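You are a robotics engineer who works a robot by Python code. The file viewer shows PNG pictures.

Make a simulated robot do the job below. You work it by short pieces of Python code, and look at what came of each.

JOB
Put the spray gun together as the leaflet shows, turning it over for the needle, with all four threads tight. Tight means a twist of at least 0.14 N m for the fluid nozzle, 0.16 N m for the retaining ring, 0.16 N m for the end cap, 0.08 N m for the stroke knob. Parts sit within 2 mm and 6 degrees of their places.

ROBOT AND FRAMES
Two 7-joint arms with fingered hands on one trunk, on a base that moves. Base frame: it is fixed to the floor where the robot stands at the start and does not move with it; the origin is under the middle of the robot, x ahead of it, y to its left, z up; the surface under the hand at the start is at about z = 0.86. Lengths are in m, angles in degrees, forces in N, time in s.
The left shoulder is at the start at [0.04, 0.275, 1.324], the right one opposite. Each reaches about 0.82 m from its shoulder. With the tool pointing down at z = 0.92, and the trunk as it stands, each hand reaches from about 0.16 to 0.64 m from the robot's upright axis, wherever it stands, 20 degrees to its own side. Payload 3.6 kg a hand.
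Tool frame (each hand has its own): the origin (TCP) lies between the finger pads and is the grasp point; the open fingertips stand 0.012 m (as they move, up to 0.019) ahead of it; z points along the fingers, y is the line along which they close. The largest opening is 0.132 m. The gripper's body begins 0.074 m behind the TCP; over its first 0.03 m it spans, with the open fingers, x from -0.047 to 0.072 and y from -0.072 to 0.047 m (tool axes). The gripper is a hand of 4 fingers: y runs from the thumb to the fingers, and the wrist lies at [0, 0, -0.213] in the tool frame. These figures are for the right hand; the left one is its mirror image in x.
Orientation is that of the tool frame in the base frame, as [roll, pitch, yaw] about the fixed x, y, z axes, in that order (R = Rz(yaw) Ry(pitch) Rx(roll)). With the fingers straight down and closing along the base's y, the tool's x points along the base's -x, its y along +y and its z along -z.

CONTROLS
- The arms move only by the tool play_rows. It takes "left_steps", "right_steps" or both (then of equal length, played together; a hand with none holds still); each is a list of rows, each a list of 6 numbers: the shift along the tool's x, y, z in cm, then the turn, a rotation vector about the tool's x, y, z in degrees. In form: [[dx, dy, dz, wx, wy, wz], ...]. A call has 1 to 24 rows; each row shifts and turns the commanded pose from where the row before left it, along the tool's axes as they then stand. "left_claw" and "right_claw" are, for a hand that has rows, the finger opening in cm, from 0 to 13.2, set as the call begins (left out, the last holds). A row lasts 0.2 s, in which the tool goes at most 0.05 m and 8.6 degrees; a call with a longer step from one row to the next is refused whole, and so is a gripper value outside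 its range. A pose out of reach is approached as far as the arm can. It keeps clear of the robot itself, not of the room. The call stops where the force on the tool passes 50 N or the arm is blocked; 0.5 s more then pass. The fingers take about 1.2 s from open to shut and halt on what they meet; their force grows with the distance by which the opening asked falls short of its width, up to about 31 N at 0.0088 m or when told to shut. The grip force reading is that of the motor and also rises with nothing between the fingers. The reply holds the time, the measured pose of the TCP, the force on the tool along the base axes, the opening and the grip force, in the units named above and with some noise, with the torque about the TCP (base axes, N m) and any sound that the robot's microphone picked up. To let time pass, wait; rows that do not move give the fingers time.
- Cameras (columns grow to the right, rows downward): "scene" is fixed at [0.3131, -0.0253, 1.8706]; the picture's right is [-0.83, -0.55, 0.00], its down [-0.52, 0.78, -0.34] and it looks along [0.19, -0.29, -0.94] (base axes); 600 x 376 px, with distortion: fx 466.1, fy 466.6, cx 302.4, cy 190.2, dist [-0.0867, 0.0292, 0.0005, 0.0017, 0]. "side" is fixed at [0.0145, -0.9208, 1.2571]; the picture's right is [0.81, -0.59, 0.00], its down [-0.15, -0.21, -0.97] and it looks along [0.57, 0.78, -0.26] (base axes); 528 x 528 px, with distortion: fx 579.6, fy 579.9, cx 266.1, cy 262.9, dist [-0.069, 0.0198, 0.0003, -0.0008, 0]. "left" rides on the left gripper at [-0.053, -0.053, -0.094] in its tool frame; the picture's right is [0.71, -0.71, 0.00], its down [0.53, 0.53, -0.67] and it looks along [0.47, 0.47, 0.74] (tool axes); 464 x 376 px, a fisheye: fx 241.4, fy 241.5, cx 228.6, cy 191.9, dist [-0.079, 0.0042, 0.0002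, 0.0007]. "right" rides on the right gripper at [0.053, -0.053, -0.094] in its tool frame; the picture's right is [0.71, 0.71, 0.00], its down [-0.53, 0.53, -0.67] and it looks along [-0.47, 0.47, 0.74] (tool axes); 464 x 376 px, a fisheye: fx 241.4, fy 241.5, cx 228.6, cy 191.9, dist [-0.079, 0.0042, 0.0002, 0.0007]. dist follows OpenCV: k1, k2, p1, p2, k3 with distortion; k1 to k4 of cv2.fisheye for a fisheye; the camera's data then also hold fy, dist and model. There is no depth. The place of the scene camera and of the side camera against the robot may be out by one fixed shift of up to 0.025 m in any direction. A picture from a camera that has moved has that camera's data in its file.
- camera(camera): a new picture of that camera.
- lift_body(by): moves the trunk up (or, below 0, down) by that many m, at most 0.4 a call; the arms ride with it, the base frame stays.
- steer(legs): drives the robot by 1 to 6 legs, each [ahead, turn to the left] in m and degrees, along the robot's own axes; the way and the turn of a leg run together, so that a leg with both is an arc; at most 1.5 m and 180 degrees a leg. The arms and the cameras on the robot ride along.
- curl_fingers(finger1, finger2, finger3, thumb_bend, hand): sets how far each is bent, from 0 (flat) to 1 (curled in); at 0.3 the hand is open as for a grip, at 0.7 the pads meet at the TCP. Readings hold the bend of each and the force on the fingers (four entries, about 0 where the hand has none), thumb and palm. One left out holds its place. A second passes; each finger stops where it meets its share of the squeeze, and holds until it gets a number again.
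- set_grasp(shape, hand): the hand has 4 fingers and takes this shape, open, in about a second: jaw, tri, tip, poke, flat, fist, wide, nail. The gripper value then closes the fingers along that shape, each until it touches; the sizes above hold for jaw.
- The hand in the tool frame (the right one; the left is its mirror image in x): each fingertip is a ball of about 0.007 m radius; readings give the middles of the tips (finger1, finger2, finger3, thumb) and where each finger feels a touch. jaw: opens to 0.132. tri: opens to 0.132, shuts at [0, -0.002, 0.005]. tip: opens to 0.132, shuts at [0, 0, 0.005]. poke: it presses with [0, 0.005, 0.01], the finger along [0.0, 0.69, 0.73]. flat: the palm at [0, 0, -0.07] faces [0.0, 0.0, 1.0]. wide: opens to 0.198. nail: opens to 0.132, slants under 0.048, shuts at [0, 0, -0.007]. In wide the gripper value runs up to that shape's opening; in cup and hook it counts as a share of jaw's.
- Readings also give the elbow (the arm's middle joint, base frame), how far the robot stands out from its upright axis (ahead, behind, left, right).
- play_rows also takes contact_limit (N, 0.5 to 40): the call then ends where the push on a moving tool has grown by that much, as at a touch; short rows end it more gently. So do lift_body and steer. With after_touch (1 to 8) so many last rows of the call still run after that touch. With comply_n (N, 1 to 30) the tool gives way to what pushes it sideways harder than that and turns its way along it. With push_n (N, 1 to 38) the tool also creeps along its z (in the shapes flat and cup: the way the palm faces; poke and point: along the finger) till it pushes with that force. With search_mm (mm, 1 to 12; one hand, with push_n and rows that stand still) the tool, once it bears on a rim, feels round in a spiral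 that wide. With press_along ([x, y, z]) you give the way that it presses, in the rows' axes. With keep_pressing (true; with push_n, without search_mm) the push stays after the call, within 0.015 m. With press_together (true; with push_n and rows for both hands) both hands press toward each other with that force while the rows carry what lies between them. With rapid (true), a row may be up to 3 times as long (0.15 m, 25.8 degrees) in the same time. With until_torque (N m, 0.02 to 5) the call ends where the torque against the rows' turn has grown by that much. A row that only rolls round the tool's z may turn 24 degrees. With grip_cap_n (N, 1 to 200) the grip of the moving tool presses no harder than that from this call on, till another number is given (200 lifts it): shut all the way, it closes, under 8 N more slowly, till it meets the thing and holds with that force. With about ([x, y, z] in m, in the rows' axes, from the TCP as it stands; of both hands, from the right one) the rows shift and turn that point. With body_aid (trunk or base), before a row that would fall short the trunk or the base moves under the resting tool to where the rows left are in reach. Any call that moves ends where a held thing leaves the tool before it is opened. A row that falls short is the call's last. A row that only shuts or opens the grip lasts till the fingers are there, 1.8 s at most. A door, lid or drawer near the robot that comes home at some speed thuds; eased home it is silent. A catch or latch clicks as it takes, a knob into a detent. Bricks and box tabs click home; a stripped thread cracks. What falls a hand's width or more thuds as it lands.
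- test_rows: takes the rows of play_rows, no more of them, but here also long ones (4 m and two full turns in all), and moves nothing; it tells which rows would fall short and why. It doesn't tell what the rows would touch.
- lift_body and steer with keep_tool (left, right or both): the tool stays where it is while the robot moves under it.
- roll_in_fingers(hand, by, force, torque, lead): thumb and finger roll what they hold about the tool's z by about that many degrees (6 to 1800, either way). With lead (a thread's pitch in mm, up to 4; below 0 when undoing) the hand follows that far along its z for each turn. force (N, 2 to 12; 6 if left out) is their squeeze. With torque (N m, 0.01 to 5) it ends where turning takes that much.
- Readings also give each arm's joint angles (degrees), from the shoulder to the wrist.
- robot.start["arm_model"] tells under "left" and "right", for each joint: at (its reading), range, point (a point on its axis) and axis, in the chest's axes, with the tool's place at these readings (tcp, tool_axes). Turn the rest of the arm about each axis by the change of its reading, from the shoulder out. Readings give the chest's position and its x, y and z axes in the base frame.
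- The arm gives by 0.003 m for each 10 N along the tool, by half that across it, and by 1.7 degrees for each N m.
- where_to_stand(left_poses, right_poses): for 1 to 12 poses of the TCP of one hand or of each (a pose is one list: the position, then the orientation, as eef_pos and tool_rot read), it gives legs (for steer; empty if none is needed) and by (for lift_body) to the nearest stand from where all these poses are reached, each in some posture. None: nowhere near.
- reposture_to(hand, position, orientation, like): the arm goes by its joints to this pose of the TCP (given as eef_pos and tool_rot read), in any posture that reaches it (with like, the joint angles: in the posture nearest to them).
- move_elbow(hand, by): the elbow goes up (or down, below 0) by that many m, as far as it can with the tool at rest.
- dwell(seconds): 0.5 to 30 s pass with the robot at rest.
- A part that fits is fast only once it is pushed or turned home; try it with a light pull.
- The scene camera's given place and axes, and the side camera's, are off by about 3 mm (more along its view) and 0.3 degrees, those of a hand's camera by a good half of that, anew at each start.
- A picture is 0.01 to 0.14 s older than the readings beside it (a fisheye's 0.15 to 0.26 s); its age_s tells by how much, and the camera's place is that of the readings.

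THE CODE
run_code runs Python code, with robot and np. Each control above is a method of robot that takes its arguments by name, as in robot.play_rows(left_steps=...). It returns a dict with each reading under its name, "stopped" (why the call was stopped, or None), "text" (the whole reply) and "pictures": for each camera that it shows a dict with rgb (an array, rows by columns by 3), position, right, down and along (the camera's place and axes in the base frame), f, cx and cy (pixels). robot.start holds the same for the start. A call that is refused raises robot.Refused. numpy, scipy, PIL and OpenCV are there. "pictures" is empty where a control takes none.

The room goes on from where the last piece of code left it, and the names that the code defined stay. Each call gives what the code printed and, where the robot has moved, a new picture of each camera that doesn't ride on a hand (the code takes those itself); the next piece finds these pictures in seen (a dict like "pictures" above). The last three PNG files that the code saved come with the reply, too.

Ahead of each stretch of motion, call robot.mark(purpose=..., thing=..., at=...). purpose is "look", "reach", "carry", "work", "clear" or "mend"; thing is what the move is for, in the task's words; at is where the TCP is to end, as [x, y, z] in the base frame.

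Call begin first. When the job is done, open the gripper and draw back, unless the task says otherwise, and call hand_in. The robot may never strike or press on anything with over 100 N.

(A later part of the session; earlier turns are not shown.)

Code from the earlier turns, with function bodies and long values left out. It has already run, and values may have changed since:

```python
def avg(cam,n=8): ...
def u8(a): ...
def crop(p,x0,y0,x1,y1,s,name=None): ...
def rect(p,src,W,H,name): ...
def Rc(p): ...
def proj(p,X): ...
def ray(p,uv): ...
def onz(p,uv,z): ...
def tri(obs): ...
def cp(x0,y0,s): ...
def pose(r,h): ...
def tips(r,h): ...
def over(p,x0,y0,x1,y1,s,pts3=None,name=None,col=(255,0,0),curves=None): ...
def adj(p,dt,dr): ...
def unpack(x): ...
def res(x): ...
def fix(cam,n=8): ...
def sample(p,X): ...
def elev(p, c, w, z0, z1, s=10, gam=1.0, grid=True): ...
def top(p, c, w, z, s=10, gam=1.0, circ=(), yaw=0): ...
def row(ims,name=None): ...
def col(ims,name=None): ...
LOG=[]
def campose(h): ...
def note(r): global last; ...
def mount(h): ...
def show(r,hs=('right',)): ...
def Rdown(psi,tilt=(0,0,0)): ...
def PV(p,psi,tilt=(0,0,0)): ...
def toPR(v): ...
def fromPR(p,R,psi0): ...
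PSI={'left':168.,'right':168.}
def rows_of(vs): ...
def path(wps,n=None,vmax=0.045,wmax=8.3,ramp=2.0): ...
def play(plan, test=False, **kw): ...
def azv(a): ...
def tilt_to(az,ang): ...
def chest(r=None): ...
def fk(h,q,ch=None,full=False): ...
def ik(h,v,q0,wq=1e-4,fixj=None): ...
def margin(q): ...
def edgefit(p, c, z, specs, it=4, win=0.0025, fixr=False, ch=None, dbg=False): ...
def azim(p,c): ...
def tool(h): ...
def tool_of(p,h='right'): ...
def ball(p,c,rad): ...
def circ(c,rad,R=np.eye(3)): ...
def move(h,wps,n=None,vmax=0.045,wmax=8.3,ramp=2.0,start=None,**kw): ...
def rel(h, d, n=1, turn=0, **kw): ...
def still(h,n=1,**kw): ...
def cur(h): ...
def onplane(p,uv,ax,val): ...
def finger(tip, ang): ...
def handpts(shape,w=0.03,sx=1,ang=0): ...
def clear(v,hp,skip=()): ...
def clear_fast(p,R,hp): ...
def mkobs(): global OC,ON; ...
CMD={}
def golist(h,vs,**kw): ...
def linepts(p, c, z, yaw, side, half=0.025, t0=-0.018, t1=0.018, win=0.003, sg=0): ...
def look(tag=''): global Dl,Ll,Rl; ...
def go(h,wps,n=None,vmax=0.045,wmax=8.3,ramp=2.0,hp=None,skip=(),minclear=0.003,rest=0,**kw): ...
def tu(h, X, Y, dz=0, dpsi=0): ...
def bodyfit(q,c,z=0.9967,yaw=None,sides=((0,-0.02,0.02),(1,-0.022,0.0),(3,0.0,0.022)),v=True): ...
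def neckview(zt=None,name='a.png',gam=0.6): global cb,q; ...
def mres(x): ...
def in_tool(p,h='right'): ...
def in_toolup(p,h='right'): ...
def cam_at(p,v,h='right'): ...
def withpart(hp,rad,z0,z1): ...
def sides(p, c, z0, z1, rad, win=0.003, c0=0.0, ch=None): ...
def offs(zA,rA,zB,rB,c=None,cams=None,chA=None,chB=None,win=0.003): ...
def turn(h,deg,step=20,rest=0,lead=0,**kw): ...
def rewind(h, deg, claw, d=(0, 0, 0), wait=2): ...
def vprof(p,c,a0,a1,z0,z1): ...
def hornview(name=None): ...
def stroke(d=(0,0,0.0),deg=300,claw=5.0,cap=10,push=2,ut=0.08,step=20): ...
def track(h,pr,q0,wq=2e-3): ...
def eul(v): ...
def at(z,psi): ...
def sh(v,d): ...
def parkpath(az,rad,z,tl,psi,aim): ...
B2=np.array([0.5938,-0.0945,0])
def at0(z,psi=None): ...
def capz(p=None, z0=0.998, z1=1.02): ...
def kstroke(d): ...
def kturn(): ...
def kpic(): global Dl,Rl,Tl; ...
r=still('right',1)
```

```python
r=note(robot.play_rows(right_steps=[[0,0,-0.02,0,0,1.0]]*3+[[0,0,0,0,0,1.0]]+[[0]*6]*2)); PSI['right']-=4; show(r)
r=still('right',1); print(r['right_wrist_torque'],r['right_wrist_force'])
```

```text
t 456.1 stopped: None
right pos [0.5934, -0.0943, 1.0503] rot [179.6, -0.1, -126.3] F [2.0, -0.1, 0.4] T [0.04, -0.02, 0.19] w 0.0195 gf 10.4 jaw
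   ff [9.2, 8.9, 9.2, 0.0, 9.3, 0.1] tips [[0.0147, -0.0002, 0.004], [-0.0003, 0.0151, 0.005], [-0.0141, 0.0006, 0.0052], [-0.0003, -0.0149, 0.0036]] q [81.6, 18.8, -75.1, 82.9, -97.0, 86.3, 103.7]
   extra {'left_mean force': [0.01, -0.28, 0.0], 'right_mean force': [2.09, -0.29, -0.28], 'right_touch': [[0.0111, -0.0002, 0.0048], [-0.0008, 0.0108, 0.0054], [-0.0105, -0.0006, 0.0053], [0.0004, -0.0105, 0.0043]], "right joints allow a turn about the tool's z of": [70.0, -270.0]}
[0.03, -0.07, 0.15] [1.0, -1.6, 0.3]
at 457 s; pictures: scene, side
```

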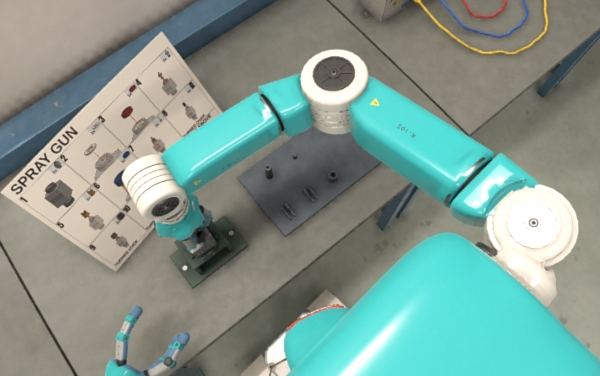

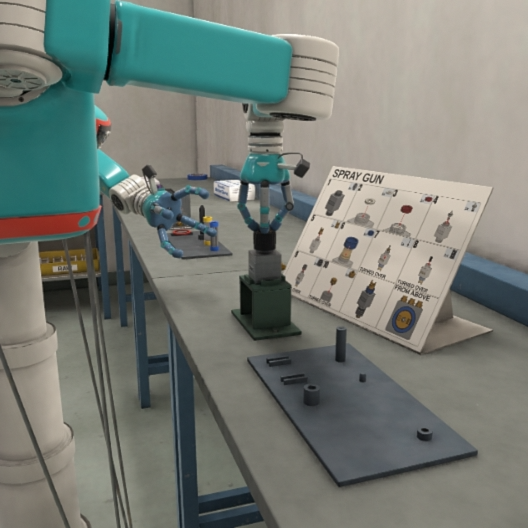

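```python
m=cur('right'); c0=m.copy(); CMD['right']=m.copy()
end=PV([0.50,-0.23,1.13],c0[6]+10)
robot.mark(purpose='clear',thing='stroke knob',at=[float(x) for x in end[:3]])
pr=path([c0,at0(1.062),at0(1.085),PV([0.565,-0.135,1.12],c0[6]+3),end],vmax=0.03)
vs=[at0(c0[2]+0.0008),at0(c0[2]+0.0016)]+[v for v in pr[1:] if v[2]>c0[2]+0.0016]+[end,end]
r=golist('right',vs,right_claw=7.0); show(r,('right','left'))
Rl=avg('right',12); Dl=fix('side',24); Ll=avg('left',24); S=fix('scene',16)
row([elev(Dl,B2,0.055,0.86,1.065,s=4,gam=0.6),elev(Ll,B2,0.055,0.86,1.065,s=4,gam=0.6),crop(S,160,195,260,300,7)],'a.png')
crop(Rl,0,0,464,376,2,'b.png')
row([crop(Dl,340,270,425,345,8),crop(S,160,105,235,190,7)],'c.png')
```

```text
t 460.8 stopped: None
right pos [0.4994, -0.2291, 1.1281] rot [-179.8, 0.1, -117.0] F [0.9, 0.2, 0.0] T [-0.01, 0.0, 0.01] w 0.0697 gf 0.1 jaw
   ff [0.0, 0.0, 0.1, 0.0, 0.0, 0.0] tips [[0.0409, -0.0008, 0.0051], [0.0006, 0.0422, 0.0049], [-0.0418, -0.0005, 0.0048], [-0.0002, -0.0427, 0.0047]] q [78.9, 49.8, -66.7, 119.9, -88.8, 92.3, 100.9]
left pos [0.5381, 0.0786, 1.0286] rot [-112.6, 62.9, 169.7] F [0.6, -0.6, -0.5] T [-0.01, -0.01, -0.03] w 0.1057 gf 0.0 jaw
   ff [0.0, 0.0, 0.0, 0.0, 0.1, 0.0] tips [[-0.0612, -0.0002, 0.0041], [0.0, 0.0607, 0.0035], [0.0623, 0.0001, 0.0048], [-0.0002, -0.0618, 0.0049]] q [23.1, 71.9, -66.8, 120.6, -156.5, -17.8, -40.3]
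   extra {'left_mean force': [0.05, -0.14, 0.39], 'right_mean force': [-0.04, -0.23, 0.05], "right joints allow a turn about the tool's z of": [70.0, -270.0]}
at 461 s; pictures: scene, side, a.png, b.png, c.png
```

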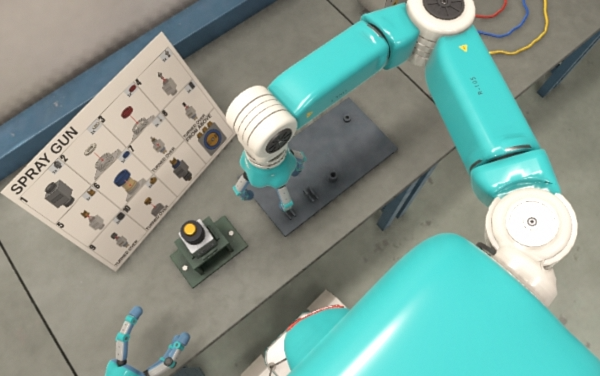

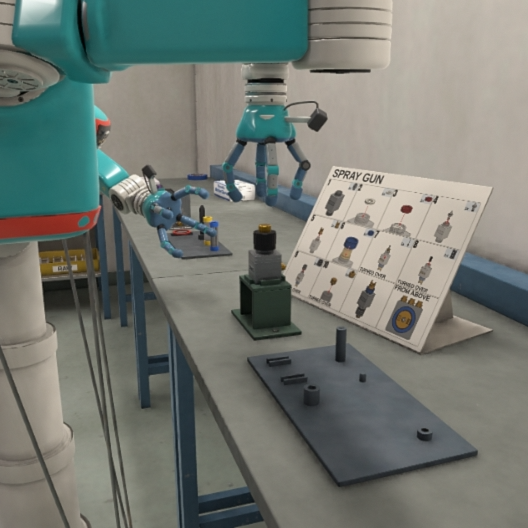

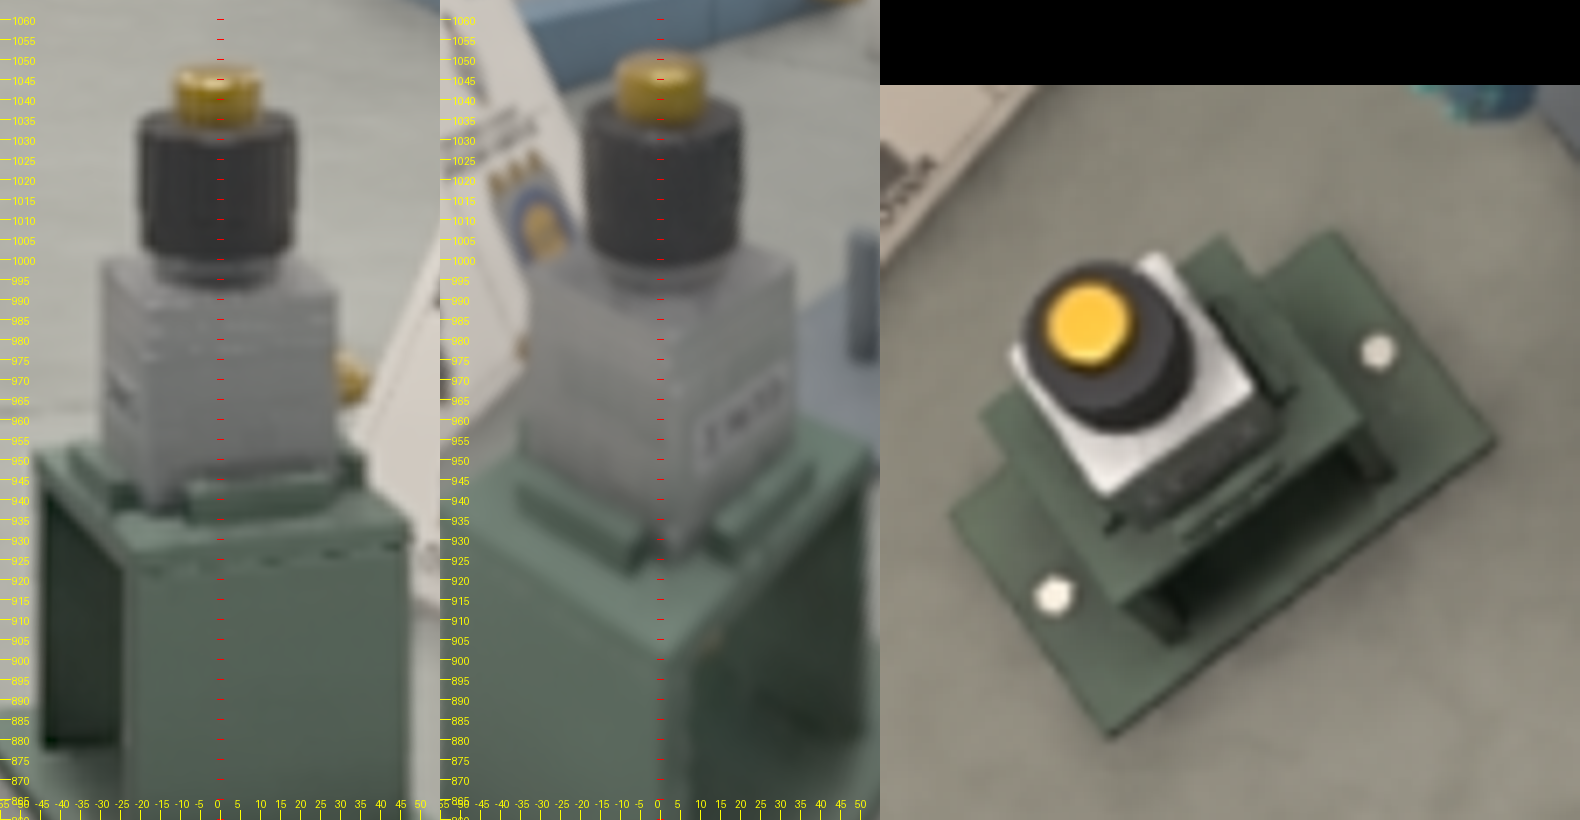

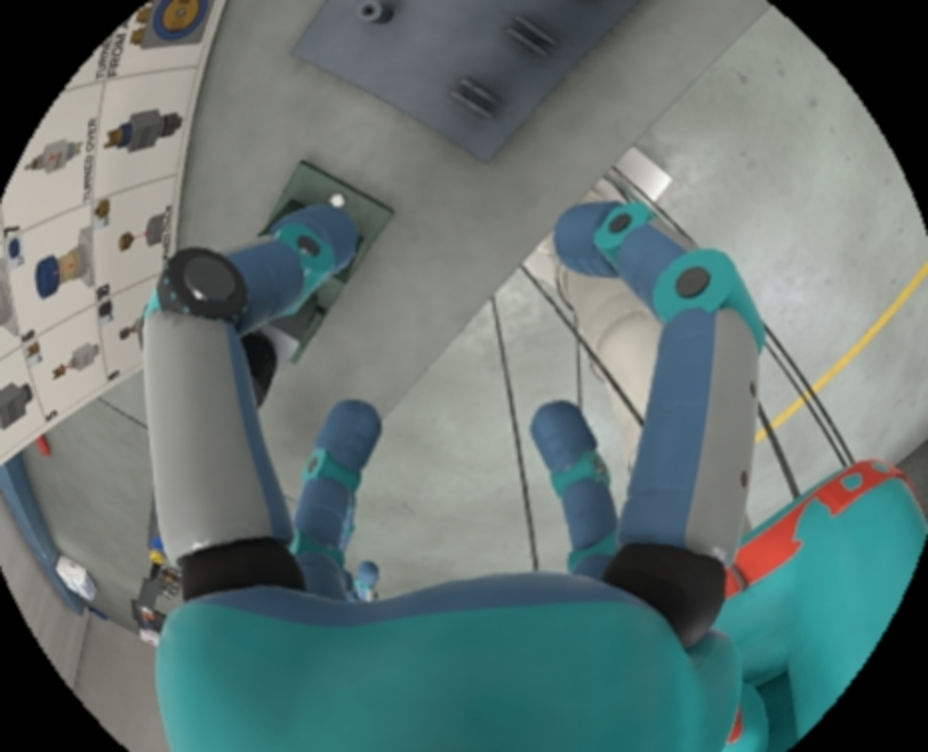

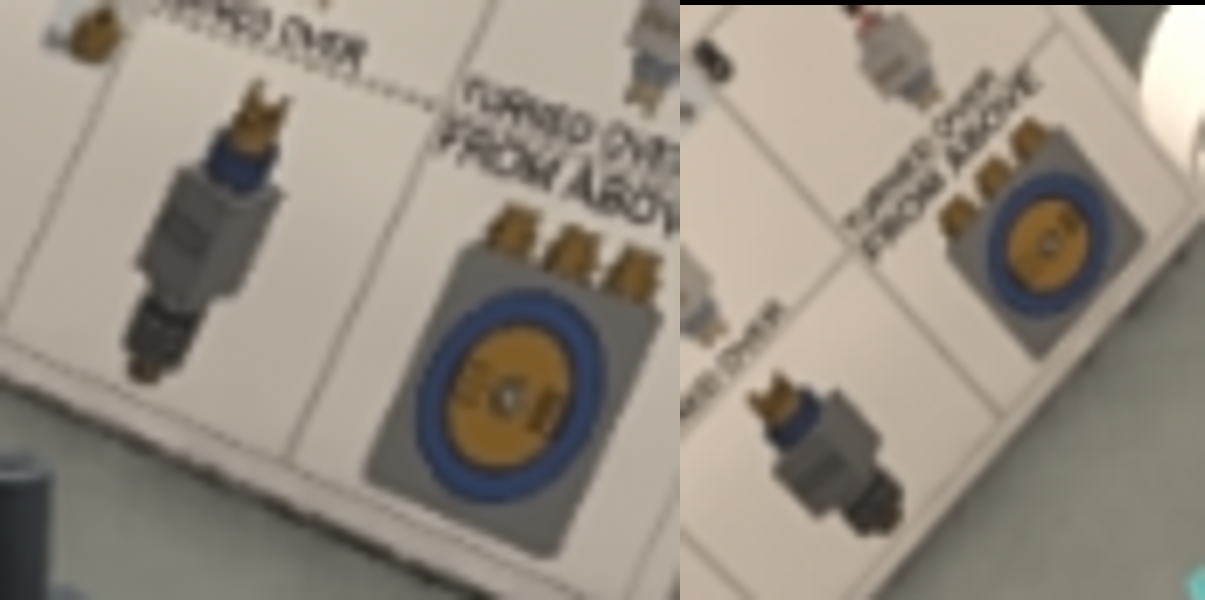

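```python
import re
keys=set()
for L in LOG:
    keys|=set(L.keys())
    t=L.get('text','') or ''
    for ln in t.split('\n'):
        if re.search(r'sound|crack|thud|click|heard|microphone',ln,re.I): print(L.get('clock'),ln[:200])
print([k for k in keys if not k.startswith(('left','right','stopped'))])
print(max(np.linalg.norm(L[h+'_wrist_force']) for L in LOG for h in ('left','right') if h+'_wrist_force' in L))
```

```text
21.1 heard: thud
['trunk travel left (down, up)', 'stands out', 'clock', 'chest axes', 'text', 'chest position', 'heard', 'robot x, y, heading', 'arm_model']
7.174259543674176
at 461 s; pictures: none, as the robot has not moved
```

Request:
hand_in()

```text
Handed in.
```

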